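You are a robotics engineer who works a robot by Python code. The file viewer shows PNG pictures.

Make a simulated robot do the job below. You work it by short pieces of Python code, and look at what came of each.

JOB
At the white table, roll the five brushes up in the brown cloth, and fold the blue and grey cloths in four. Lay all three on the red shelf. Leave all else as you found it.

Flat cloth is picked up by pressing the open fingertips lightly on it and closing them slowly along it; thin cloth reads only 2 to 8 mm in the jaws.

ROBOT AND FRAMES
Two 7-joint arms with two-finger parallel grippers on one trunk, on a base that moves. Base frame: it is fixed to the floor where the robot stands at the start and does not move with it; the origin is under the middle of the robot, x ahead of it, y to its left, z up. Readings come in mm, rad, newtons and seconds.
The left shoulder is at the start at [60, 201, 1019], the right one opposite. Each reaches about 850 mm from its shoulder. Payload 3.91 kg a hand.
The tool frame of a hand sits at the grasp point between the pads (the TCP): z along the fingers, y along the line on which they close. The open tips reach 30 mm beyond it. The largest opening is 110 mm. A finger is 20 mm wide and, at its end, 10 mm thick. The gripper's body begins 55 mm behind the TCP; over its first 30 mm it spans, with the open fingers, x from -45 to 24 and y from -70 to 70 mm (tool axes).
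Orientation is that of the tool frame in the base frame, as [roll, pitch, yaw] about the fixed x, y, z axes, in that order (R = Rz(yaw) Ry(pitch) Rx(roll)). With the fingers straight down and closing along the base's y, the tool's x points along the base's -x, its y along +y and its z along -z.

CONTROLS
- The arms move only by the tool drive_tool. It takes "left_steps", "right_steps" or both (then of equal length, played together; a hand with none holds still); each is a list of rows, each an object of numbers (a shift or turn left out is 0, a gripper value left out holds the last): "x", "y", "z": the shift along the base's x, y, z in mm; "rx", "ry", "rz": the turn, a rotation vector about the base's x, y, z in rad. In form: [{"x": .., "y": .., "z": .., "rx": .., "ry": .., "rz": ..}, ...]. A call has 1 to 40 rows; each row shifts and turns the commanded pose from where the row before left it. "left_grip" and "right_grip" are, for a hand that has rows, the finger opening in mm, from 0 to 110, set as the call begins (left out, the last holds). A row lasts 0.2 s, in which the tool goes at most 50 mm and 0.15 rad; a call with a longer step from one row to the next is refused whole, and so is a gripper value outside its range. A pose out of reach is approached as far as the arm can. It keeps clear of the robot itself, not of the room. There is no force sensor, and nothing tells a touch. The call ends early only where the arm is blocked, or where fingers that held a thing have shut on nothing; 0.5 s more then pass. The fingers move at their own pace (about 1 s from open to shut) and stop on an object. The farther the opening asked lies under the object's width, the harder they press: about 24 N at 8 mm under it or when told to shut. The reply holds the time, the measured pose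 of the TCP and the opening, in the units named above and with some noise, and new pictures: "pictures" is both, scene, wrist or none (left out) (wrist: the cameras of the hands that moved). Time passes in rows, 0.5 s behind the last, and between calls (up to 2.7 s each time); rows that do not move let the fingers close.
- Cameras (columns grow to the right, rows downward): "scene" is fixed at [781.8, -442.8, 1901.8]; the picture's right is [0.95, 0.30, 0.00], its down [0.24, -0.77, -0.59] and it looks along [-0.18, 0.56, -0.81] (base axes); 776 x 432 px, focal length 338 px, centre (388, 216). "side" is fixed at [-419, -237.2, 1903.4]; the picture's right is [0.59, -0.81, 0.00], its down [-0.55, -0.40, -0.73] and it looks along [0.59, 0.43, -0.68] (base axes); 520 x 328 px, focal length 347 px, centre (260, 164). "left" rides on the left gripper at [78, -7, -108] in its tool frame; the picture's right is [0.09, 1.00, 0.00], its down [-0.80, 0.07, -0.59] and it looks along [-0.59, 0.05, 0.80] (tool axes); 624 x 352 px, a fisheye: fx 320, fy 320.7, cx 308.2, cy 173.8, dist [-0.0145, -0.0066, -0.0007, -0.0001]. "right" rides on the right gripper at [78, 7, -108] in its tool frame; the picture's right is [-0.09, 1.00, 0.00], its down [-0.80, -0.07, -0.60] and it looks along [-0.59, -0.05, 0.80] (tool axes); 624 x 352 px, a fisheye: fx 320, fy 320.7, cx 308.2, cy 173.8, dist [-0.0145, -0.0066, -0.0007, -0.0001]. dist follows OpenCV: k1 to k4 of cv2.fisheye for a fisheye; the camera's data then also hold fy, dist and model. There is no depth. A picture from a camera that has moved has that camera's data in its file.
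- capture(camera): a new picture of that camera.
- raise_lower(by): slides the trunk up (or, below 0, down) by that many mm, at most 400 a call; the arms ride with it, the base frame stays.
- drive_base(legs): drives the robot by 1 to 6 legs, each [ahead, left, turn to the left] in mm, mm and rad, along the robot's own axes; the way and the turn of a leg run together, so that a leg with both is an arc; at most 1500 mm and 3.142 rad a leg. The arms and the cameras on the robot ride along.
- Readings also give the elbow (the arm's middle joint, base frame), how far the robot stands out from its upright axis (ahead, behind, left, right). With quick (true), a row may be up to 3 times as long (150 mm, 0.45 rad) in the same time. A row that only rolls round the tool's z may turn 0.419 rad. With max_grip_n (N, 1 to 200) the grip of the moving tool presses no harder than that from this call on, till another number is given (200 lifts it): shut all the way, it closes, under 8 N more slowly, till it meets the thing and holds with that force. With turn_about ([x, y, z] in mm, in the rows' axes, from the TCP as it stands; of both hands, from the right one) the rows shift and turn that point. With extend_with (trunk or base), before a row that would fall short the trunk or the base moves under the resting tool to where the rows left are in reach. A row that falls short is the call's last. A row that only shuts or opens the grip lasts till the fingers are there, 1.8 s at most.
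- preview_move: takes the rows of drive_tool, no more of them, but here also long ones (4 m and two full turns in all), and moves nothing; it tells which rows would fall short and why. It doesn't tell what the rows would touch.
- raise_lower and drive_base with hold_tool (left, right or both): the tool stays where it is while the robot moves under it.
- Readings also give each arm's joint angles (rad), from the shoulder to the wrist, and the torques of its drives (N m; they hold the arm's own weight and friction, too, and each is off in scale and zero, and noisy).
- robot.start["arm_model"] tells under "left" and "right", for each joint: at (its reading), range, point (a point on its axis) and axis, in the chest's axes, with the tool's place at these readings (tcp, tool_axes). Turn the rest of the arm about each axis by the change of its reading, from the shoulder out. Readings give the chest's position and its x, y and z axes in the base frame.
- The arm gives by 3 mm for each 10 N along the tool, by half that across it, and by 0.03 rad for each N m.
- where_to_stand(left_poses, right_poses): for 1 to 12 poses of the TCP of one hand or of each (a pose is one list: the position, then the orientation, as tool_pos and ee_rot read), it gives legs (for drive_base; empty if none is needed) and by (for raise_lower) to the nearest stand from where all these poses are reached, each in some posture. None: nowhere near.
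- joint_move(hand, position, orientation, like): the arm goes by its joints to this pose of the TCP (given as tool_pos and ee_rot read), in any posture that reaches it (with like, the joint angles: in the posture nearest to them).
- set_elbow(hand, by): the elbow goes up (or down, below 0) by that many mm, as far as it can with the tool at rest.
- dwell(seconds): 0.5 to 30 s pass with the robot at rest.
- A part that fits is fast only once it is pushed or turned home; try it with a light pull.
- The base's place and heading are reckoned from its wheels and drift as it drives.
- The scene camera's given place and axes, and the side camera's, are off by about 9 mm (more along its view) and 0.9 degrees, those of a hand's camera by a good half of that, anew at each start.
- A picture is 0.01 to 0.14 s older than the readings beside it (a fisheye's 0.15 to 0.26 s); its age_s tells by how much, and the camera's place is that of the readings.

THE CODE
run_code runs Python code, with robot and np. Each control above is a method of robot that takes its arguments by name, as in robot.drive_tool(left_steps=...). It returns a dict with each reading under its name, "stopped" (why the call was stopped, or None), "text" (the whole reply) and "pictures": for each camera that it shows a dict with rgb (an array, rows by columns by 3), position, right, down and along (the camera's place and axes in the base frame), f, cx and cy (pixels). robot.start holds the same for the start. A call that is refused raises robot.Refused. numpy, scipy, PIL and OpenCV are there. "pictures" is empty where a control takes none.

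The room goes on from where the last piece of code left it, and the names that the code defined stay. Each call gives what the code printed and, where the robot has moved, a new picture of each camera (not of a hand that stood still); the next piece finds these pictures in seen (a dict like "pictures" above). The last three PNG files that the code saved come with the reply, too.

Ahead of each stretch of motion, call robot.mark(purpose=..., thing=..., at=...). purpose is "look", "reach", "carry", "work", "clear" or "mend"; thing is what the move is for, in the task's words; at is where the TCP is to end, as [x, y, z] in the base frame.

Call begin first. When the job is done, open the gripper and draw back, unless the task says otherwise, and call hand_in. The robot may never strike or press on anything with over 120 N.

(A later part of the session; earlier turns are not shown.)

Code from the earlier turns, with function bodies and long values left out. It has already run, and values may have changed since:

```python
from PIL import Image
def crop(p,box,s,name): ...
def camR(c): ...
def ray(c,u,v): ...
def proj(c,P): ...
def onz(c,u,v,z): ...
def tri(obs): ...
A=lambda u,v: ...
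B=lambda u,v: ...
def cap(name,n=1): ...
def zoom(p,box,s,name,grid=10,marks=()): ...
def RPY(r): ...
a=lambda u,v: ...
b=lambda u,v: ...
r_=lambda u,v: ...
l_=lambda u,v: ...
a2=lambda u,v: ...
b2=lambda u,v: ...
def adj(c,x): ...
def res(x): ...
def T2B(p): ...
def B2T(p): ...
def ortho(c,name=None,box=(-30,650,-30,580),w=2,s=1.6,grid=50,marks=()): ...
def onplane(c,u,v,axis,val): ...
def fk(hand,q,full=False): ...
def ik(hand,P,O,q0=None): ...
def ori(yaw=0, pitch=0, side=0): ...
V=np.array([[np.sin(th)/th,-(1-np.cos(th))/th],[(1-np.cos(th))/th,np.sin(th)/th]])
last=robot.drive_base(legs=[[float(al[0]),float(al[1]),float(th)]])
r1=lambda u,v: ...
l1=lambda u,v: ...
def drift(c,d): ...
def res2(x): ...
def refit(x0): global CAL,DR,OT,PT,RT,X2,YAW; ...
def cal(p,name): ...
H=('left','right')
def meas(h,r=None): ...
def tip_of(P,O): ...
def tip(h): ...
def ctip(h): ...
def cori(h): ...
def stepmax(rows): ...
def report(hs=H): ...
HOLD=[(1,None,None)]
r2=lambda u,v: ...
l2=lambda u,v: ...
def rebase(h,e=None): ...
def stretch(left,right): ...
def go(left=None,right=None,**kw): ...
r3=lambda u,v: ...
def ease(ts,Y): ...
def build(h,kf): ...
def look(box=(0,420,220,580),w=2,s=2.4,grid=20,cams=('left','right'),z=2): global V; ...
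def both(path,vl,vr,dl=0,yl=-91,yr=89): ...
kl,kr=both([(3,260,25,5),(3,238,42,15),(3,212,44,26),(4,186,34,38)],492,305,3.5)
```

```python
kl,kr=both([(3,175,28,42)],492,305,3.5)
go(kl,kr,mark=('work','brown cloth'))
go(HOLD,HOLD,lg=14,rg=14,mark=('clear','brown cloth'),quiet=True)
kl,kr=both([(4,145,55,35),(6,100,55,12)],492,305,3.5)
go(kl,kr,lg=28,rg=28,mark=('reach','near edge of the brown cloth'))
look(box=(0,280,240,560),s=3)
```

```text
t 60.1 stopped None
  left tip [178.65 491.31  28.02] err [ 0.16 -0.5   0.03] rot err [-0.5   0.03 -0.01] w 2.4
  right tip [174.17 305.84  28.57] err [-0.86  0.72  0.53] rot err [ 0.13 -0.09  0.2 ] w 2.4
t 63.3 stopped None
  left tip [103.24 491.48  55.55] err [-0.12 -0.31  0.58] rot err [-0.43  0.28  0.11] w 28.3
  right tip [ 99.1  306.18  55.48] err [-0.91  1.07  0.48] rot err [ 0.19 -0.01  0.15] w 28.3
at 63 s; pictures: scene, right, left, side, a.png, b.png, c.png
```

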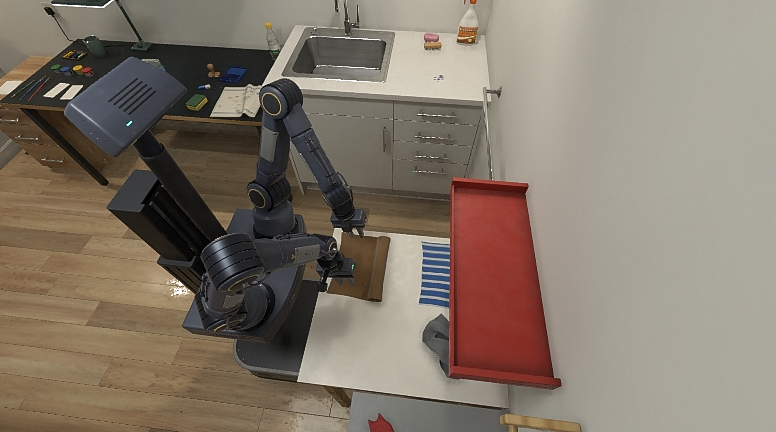

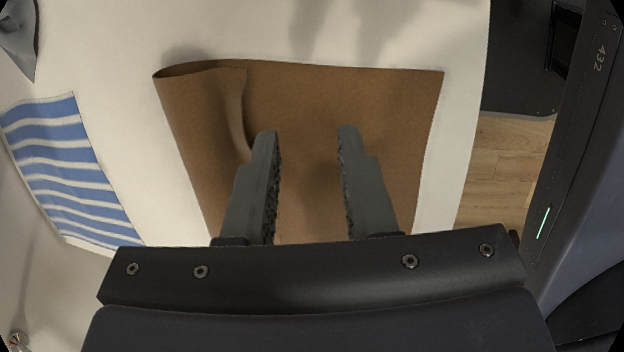

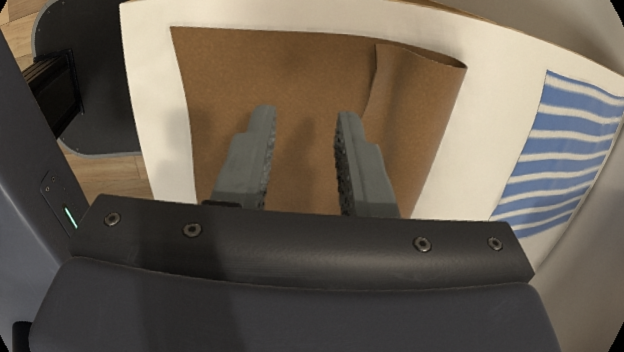

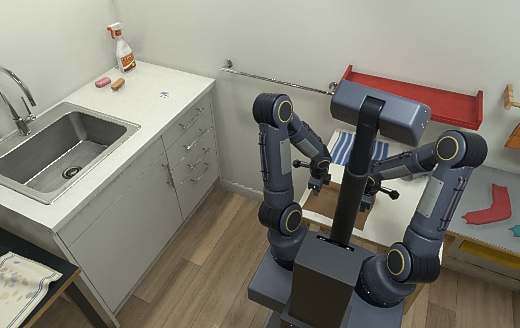

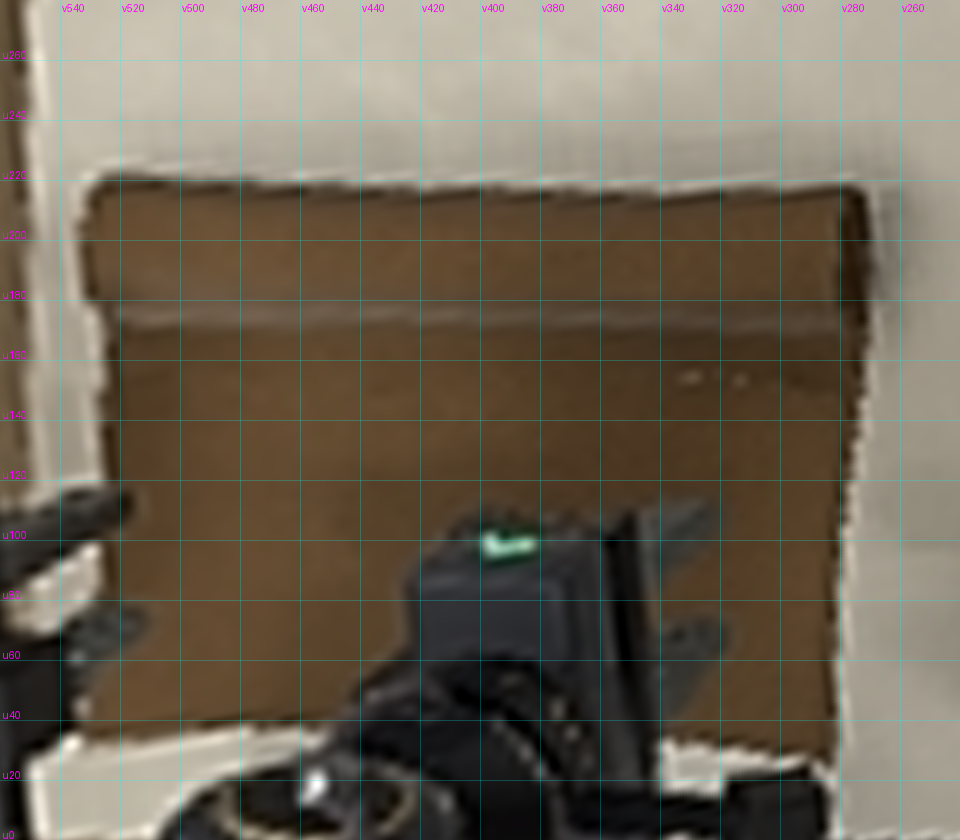

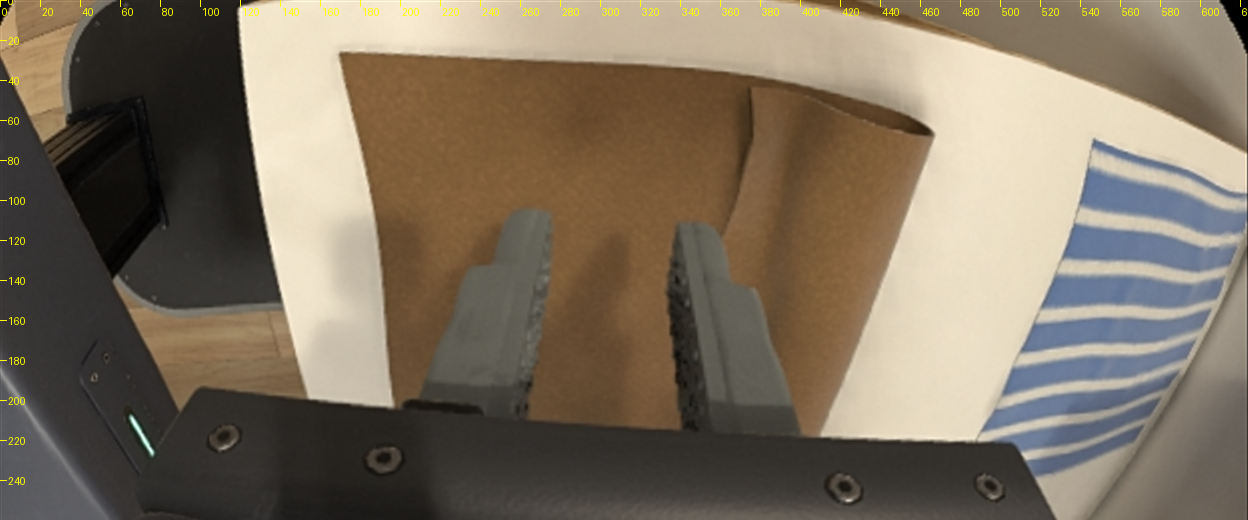

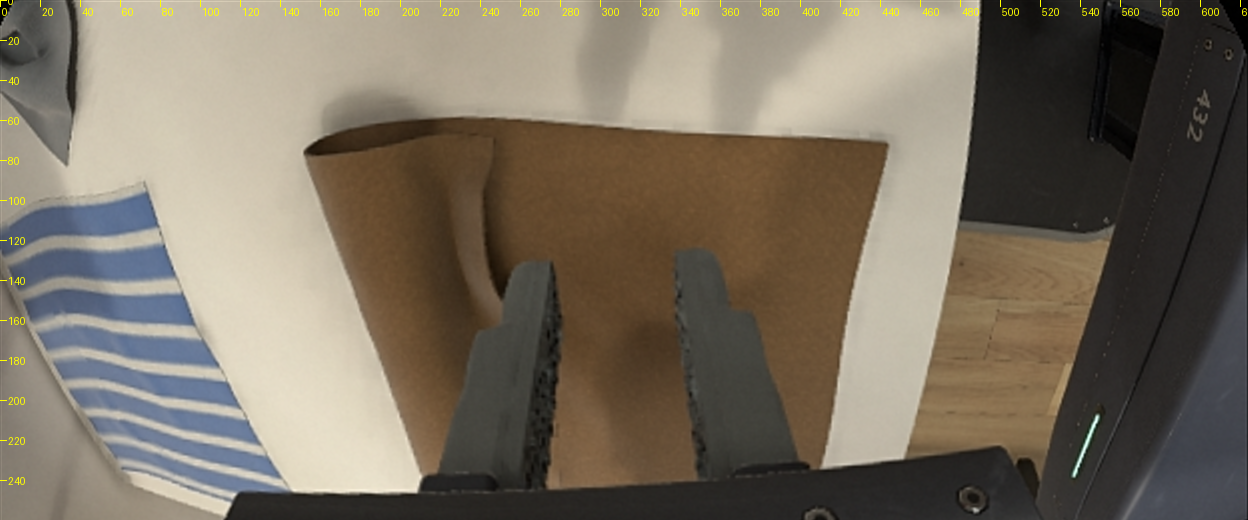

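```python
for n,pts in (('left',[(170,26),(182,80),(190,130),(194,180)]),('right',[(444,71),(430,120),(420,160),(413,220)])):
    print(n,[onplane(V[n],u,v,2,3)[:2] for u,v in pts])
```

```text
left [array([ 31.57, 533.82]), array([ 36.35, 499.37]), array([ 37.81, 464.21]), array([ 35.11, 422.97])]
right [array([ 24.18, 283.51]), array([ 30.37, 317.01]), array([ 34.13, 348.15]), array([ 32.76, 406.11])]
at 63 s; pictures: none, as the robot has not moved
```

```python
go([(4,[54,497,24],ori(-91,2)),(3,[47,497,1.4],ori(-91))],[(4,[48,310,24],ori(89,2)),(3,[41.5,310,1.4],ori(89))],mark=('reach','near edge of the brown cloth'))
V1={n:cal(cap(n),n) for n in H}
go([(5,[59,497,1.4],None)],[(5,[53.5,310,1.4],None)],lg=0,rg=0,max_grip_n=20,mark=('work','brown cloth'))
look(box=(0,280,240,560),s=3)
im=np.hstack([V1['left']['rgb'][:240,160:460],V1['right']['rgb'][:240,160:460]]); Image.fromarray(im).resize((1200,480),Image.BICUBIC).save('a.png')
```

```text
t 65.9 stopped None
  left tip [ 47.34 496.97   3.63] err [0.23 0.03 2.23] rot err [-0.12 -0.2   0.13] w 28.3
  right tip [ 40.87 311.22   3.83] err [-0.74  1.23  2.43] rot err [-0.   -0.21 -0.06] w 27.9
t 67.4 stopped None
  left tip [ 57.2  496.85   3.83] err [-1.69 -0.03  2.43] rot err [-0.23  0.21  0.08] w 2.9
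  right tip [ 51.44 311.49   3.93] err [-2.01  1.34  2.53] rot err [0.29 0.09 0.17] w 2.4
at 67 s; pictures: scene, right, left, side, b.png, c.png, a.png
```

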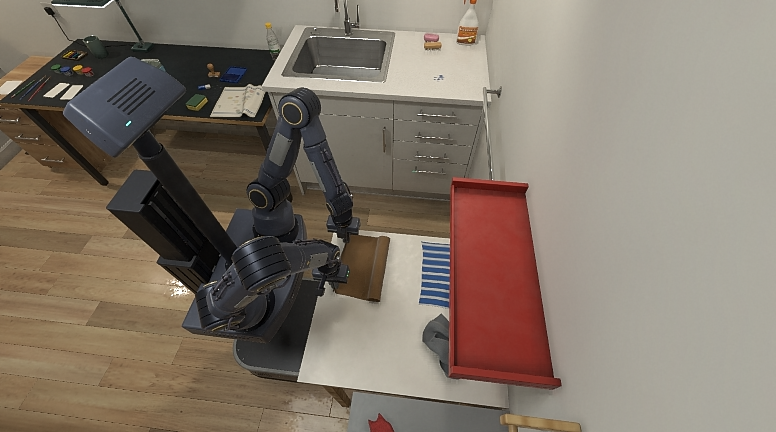

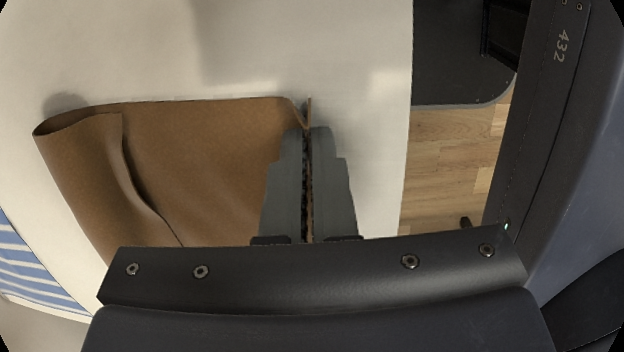

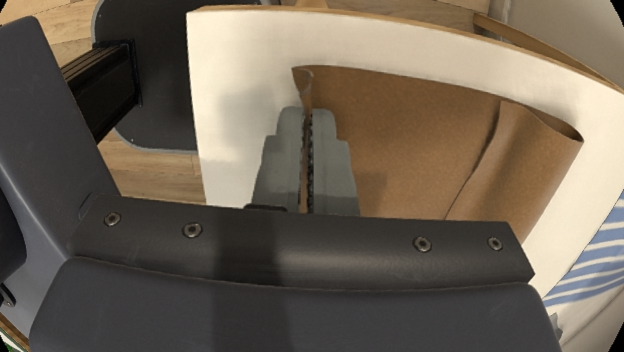

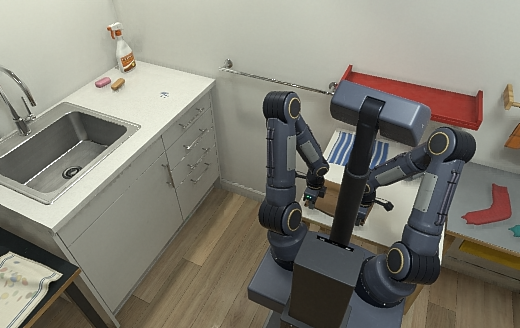

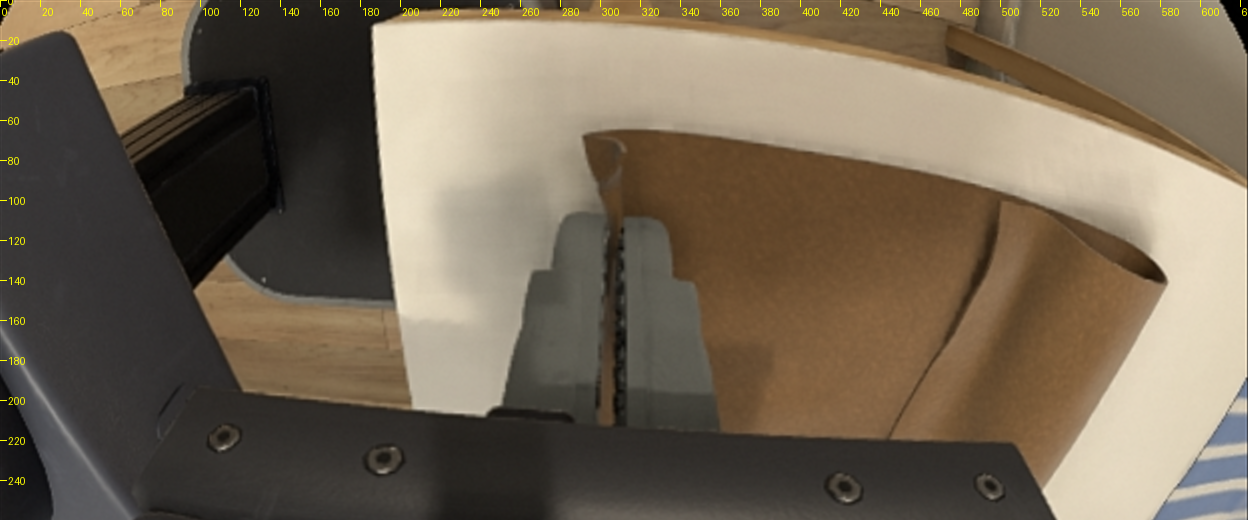

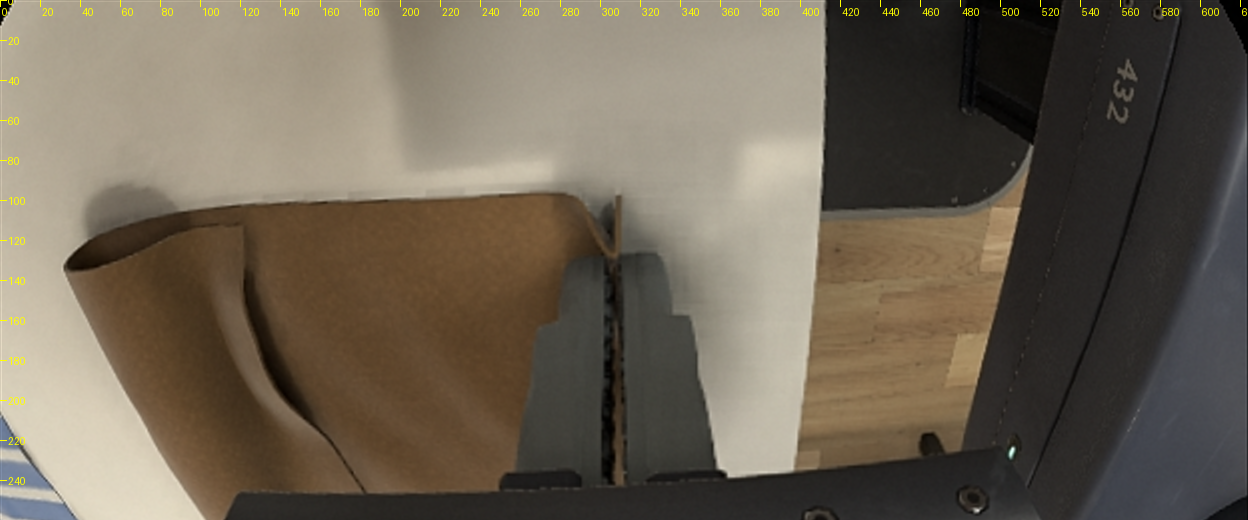

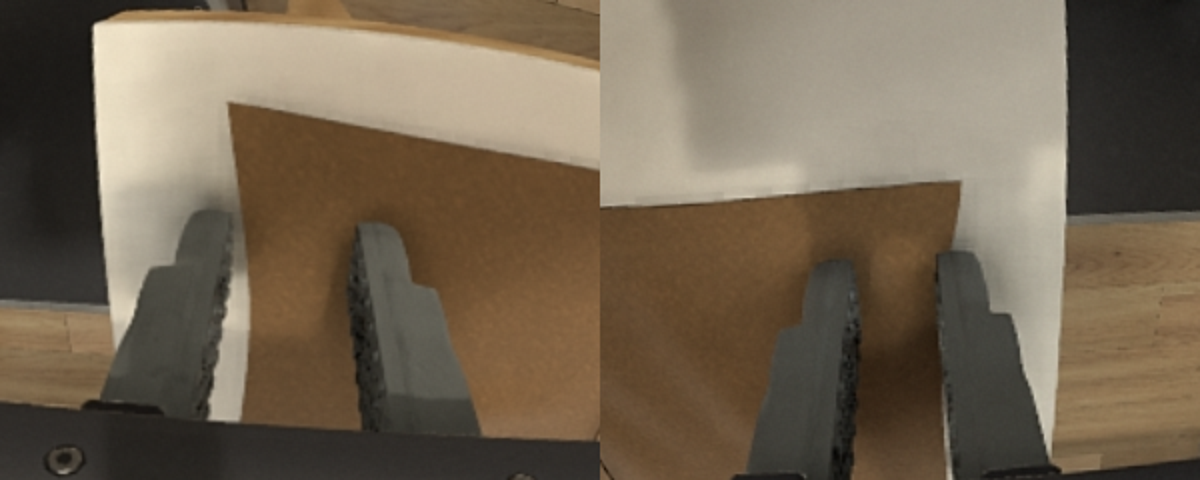

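```python
kl,kr=both([(3,62,28,-2),(4,105,72,-8),(4,165,92,-15),(4,218,72,-22),(4,246,40,-25)],497,310,5)
go(kl,kr,preview=True)
go(kl,kr,mark=('work','brown cloth'))
look(box=(80,360,240,560),s=3)
```

```text
{'left': (np.float64(17.8), np.float64(0.034)), 'right': (np.float64(17.8), np.float64(0.034))} 19
every row is in reach
t 71.6 stopped None
  left tip [250.86 497.21  39.74] err [-0.13  0.34 -0.26] rot err [-0.26  0.02  0.04] w 2.2
  right tip [245.56 310.84  39.79] err [-0.54  0.71 -0.16] rot err [ 0.3  -0.22  0.07] w 2.4
at 72 s; pictures: scene, right, left, side, a.png, b.png, c.png
```

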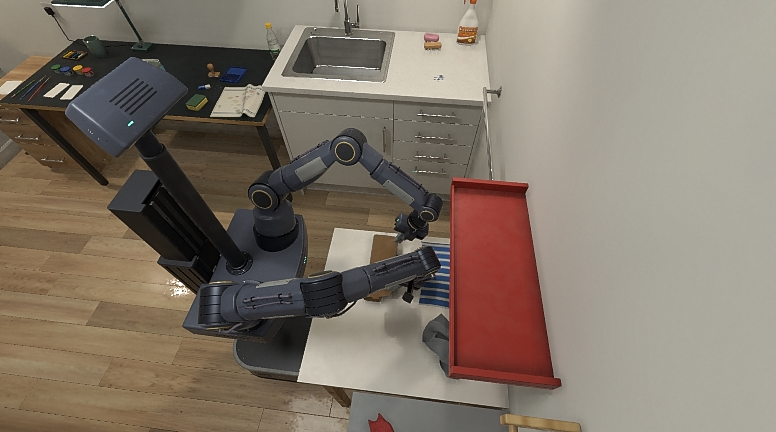

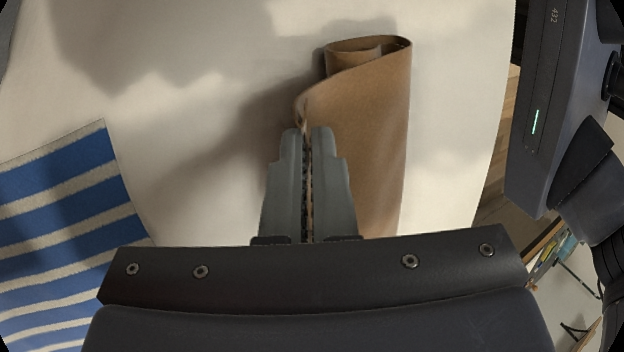

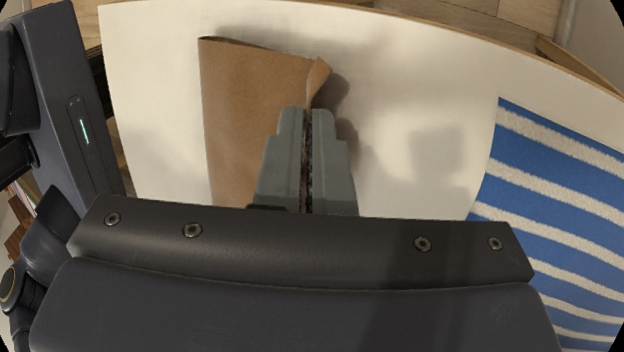

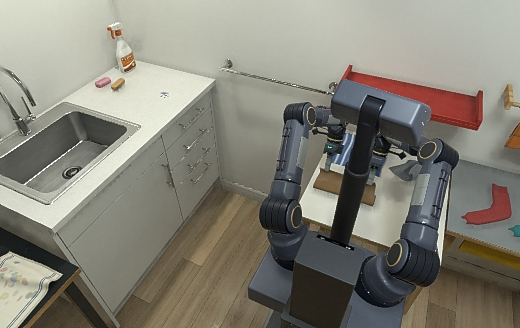

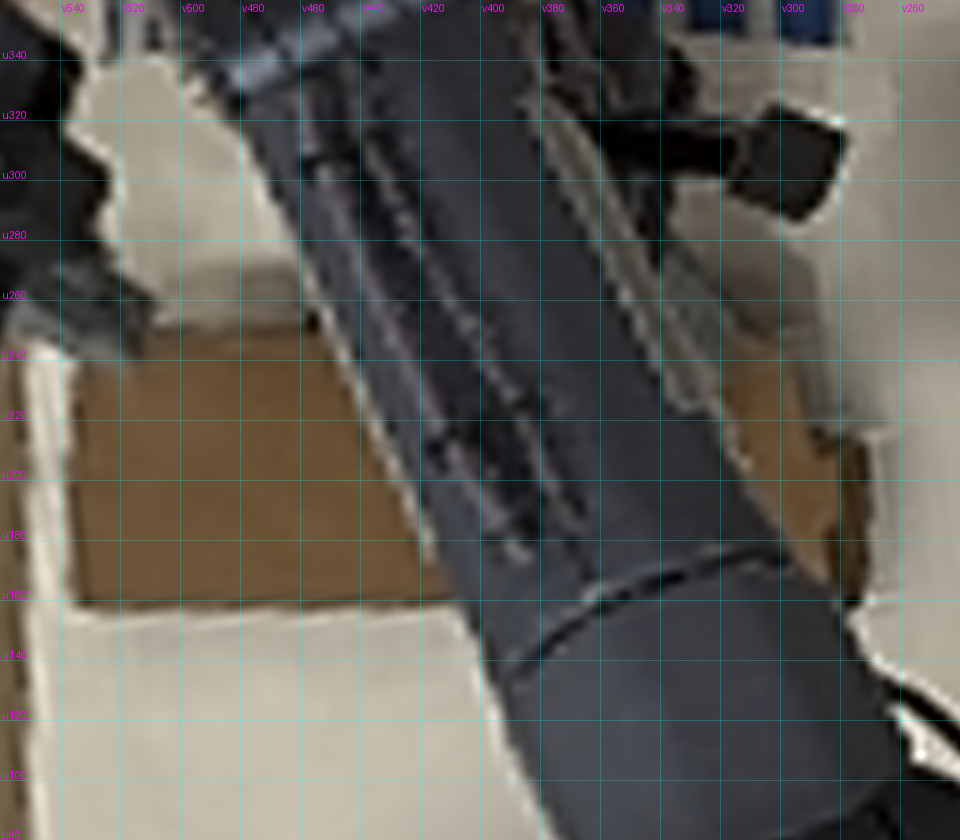

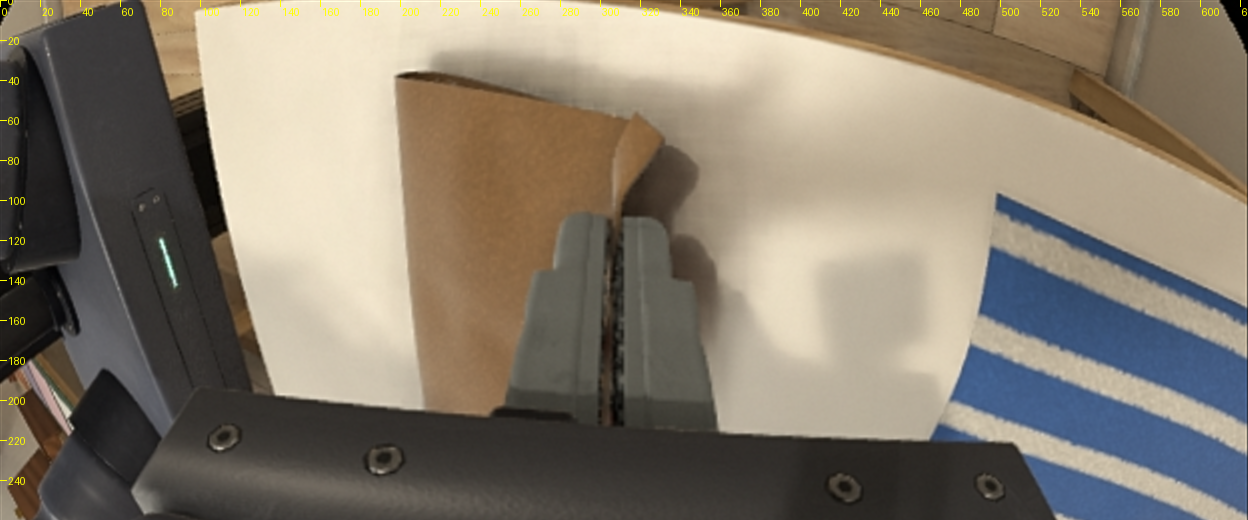

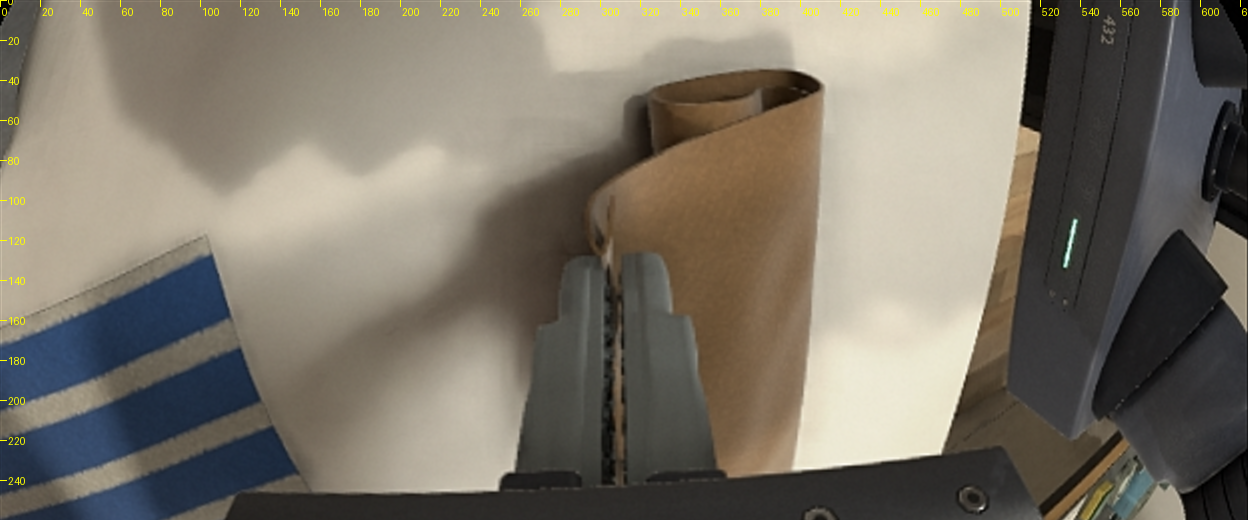

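```python
kl,kr=both([(5,267,19,-25)],497,309,4)
go(kl,kr,mark=('work','brown cloth'))
look(box=(80,360,240,560),s=3)
```

```text
t 72.9 stopped None
  left tip [271.27 496.82  19.24] err [ 0.28 -0.05  0.24] rot err [-0.26  0.02  0.04] w 2.2
  right tip [266.74 309.69  18.79] err [-0.36  0.56 -0.16] rot err [ 0.3  -0.22  0.07] w 2.4
at 73 s; pictures: scene, right, left, side, a.png, b.png, c.png
```

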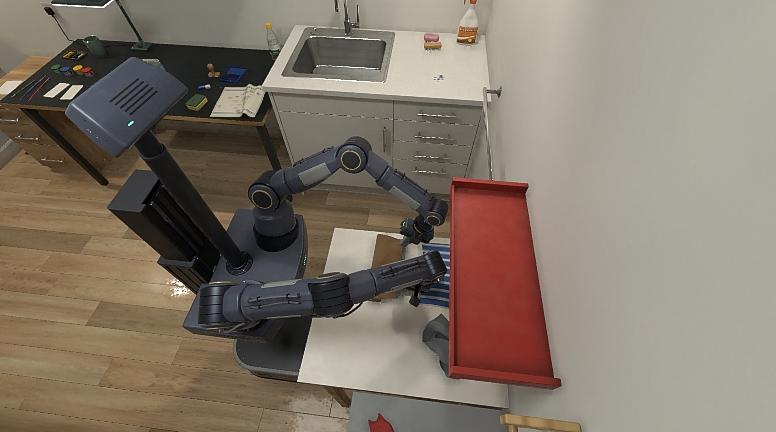

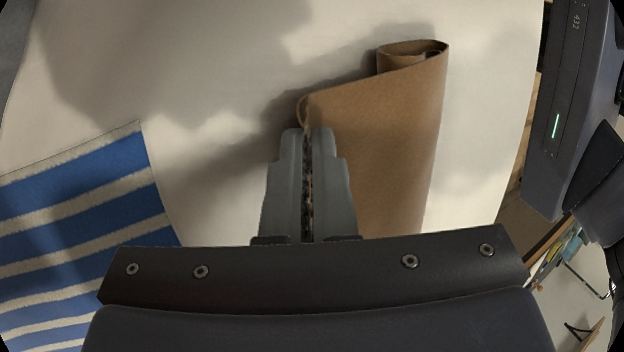

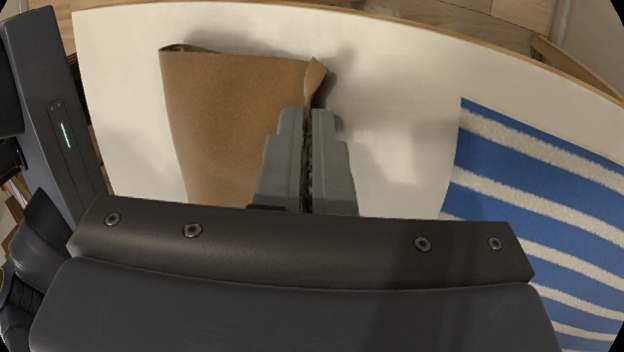

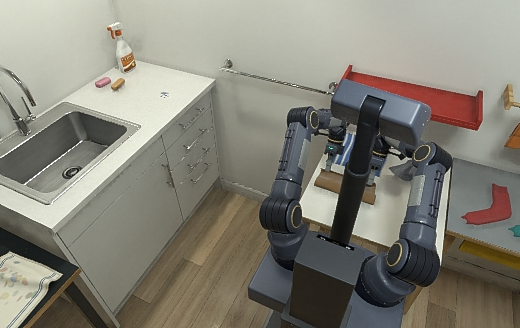

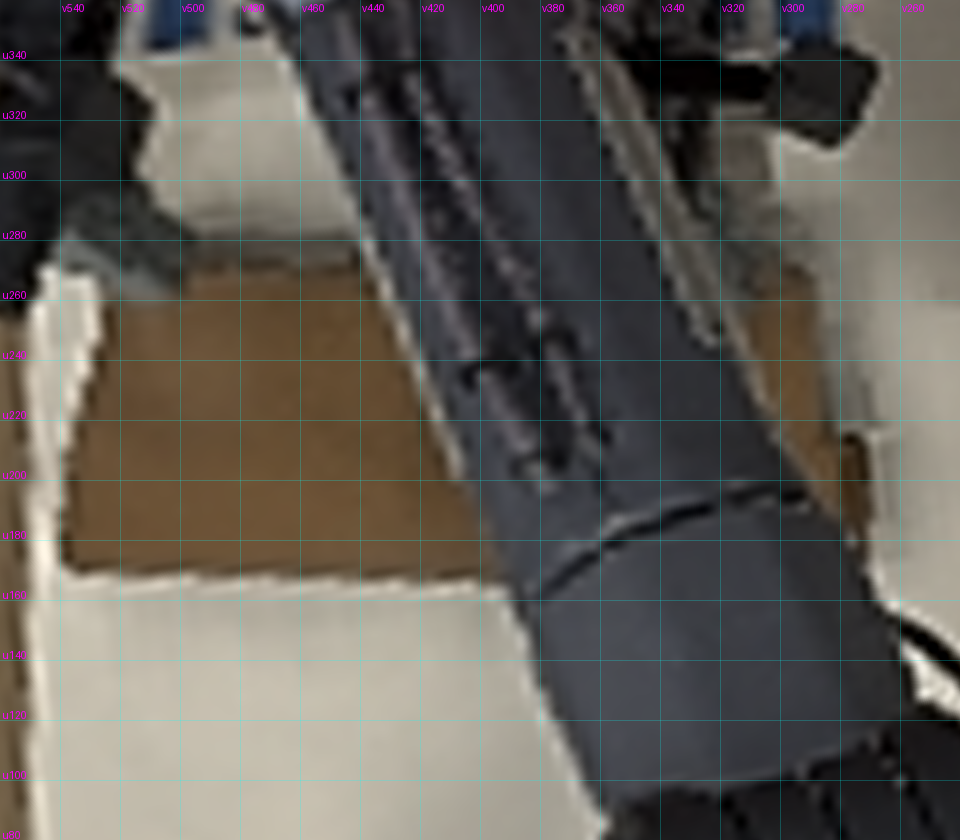

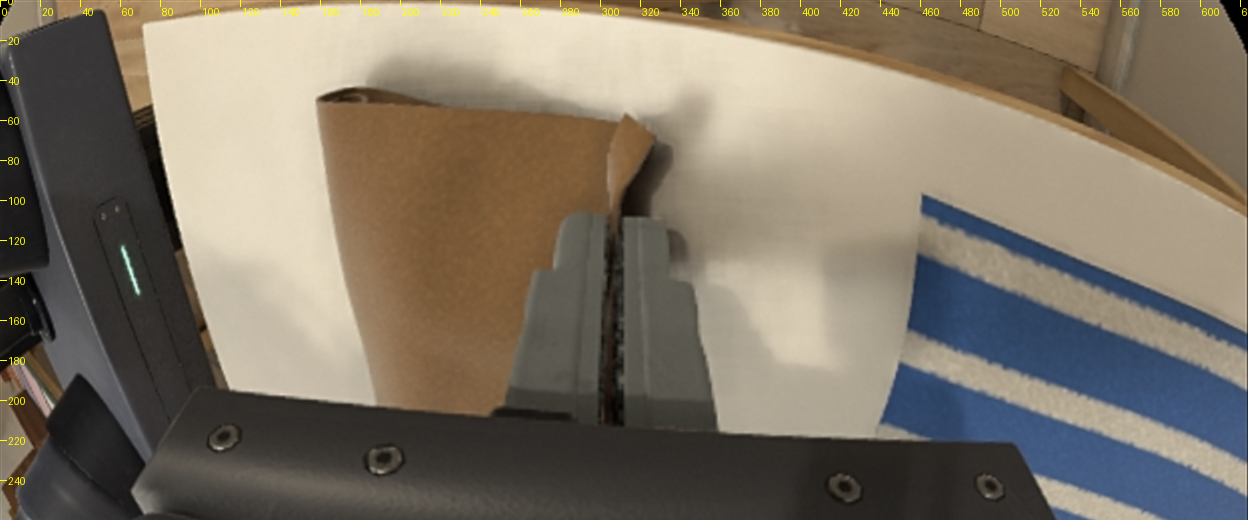

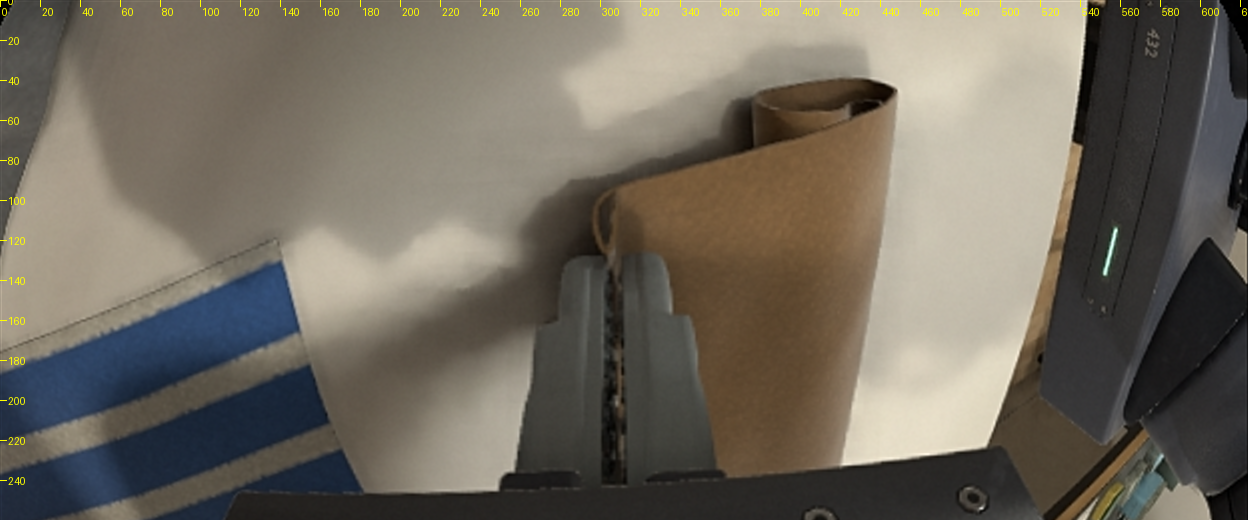

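```python
go(HOLD,HOLD,lg=16,rg=16,mark=('clear','brown cloth'),quiet=True)
kl=[(3,[286,496,42],ori(-91,-24)),(3,[258,485,68],ori(-91,-16)),(5,[196,468,52],ori(-91,-2))]
kr=[(3,[282,310,42],ori(89,-24)),(3,[255,316,68],ori(89,-16)),(5,[193,328,52],ori(89,-2))]
go(kl,kr,preview=True)
go(kl,kr,lg=78,rg=78,mark=('reach','brown cloth roll'))
look(box=(80,360,240,560),s=3)
```

```text
{'left': (np.float64(19.0), np.float64(0.064)), 'right': (np.float64(18.7), np.float64(0.064))} 11
every row is in reach
t 76.6 stopped None
  left tip [196.05 468.72  51.94] err [ 0.05  0.76 -0.05] rot err [-0.08 -0.02 -0.04] w 78.5
  right tip [192.48 328.2   51.95] err [-0.35  0.12 -0.05] rot err [0.16 0.32 0.05] w 77.8
at 77 s; pictures: scene, right, left, side, a.png, b.png, c.png
```

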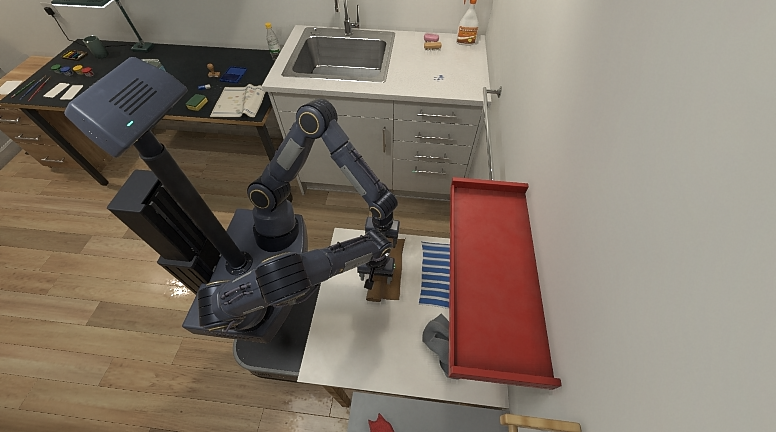

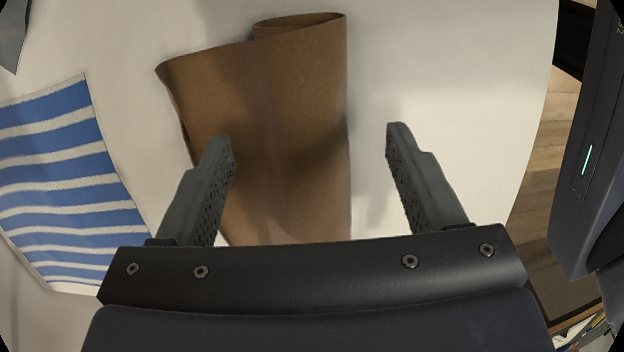

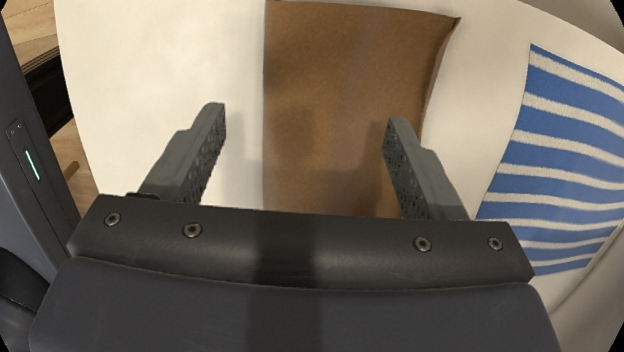

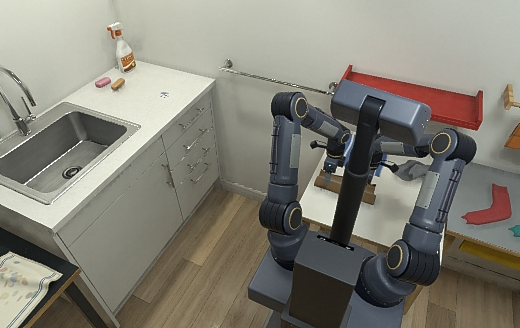

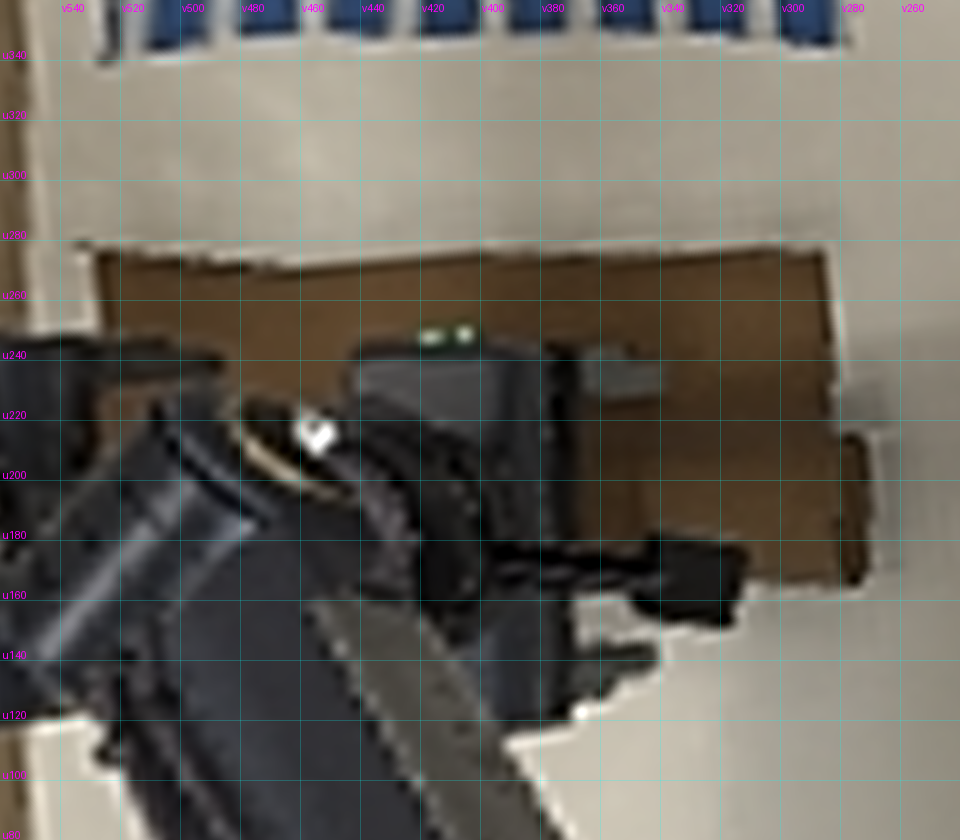

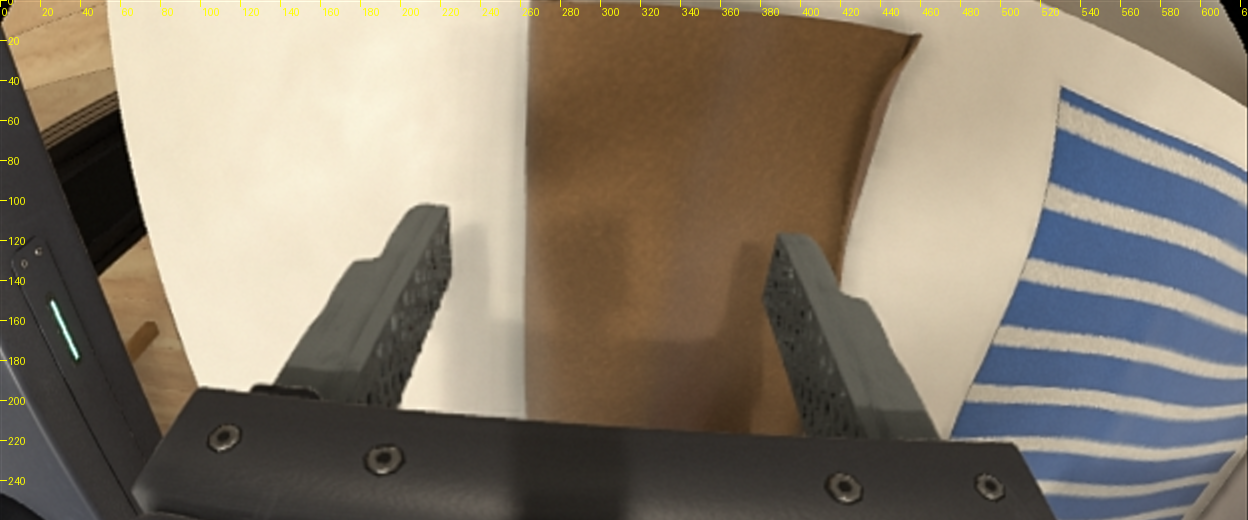

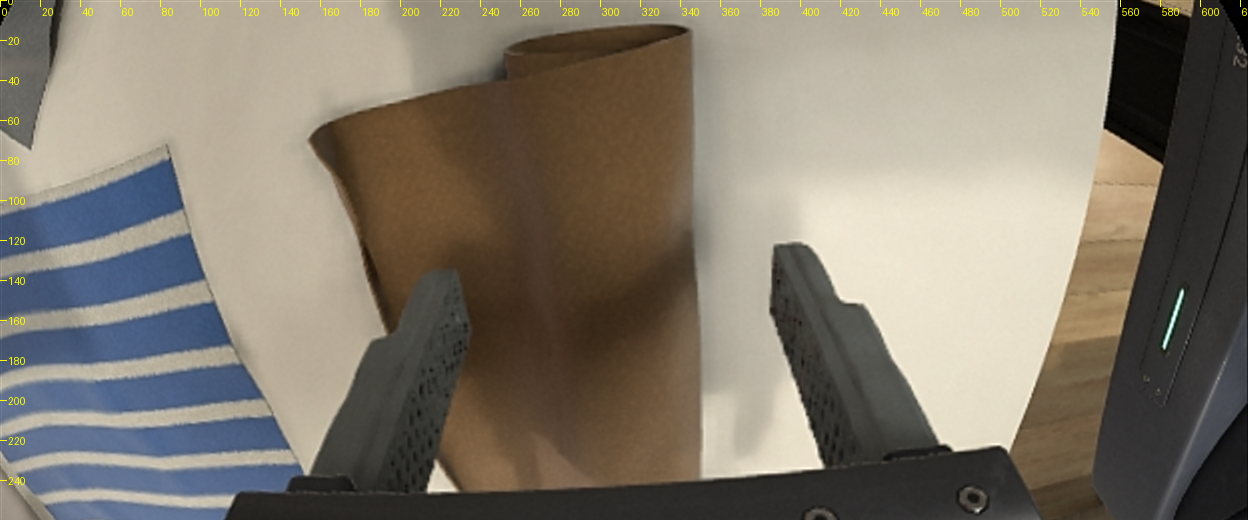

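```python
go([(4,[194,468,6.5],ori(-91))],[(4,[191.5,328,6.5],ori(89))],mark=('reach','brown cloth roll'))
go(HOLD,HOLD,lg=0,rg=0,max_grip_n=9,mark=('work','brown cloth roll'))
look(box=(80,360,240,560),s=3)
```

```text
t 77.7 stopped None
  left tip [193.9  468.66   6.03] err [-0.05  0.87 -0.47] rot err [-0.4   0.1  -0.04] w 78.5
  right tip [190.43 328.5    6.63] err [-1.02  0.35  0.13] rot err [0.29 0.09 0.05] w 77.8
t 81.6 stopped None
  left tip [193.92 468.31   6.93] err [-0.03  0.46  0.43] rot err [-0.28  0.1  -0.15] w 39.4
  right tip [190.65 328.64   6.93] err [-0.69  0.49  0.43] rot err [ 0.29  0.32 -0.06] w 39.1
at 82 s; pictures: scene, right, left, side, a.png, b.png, c.png
```

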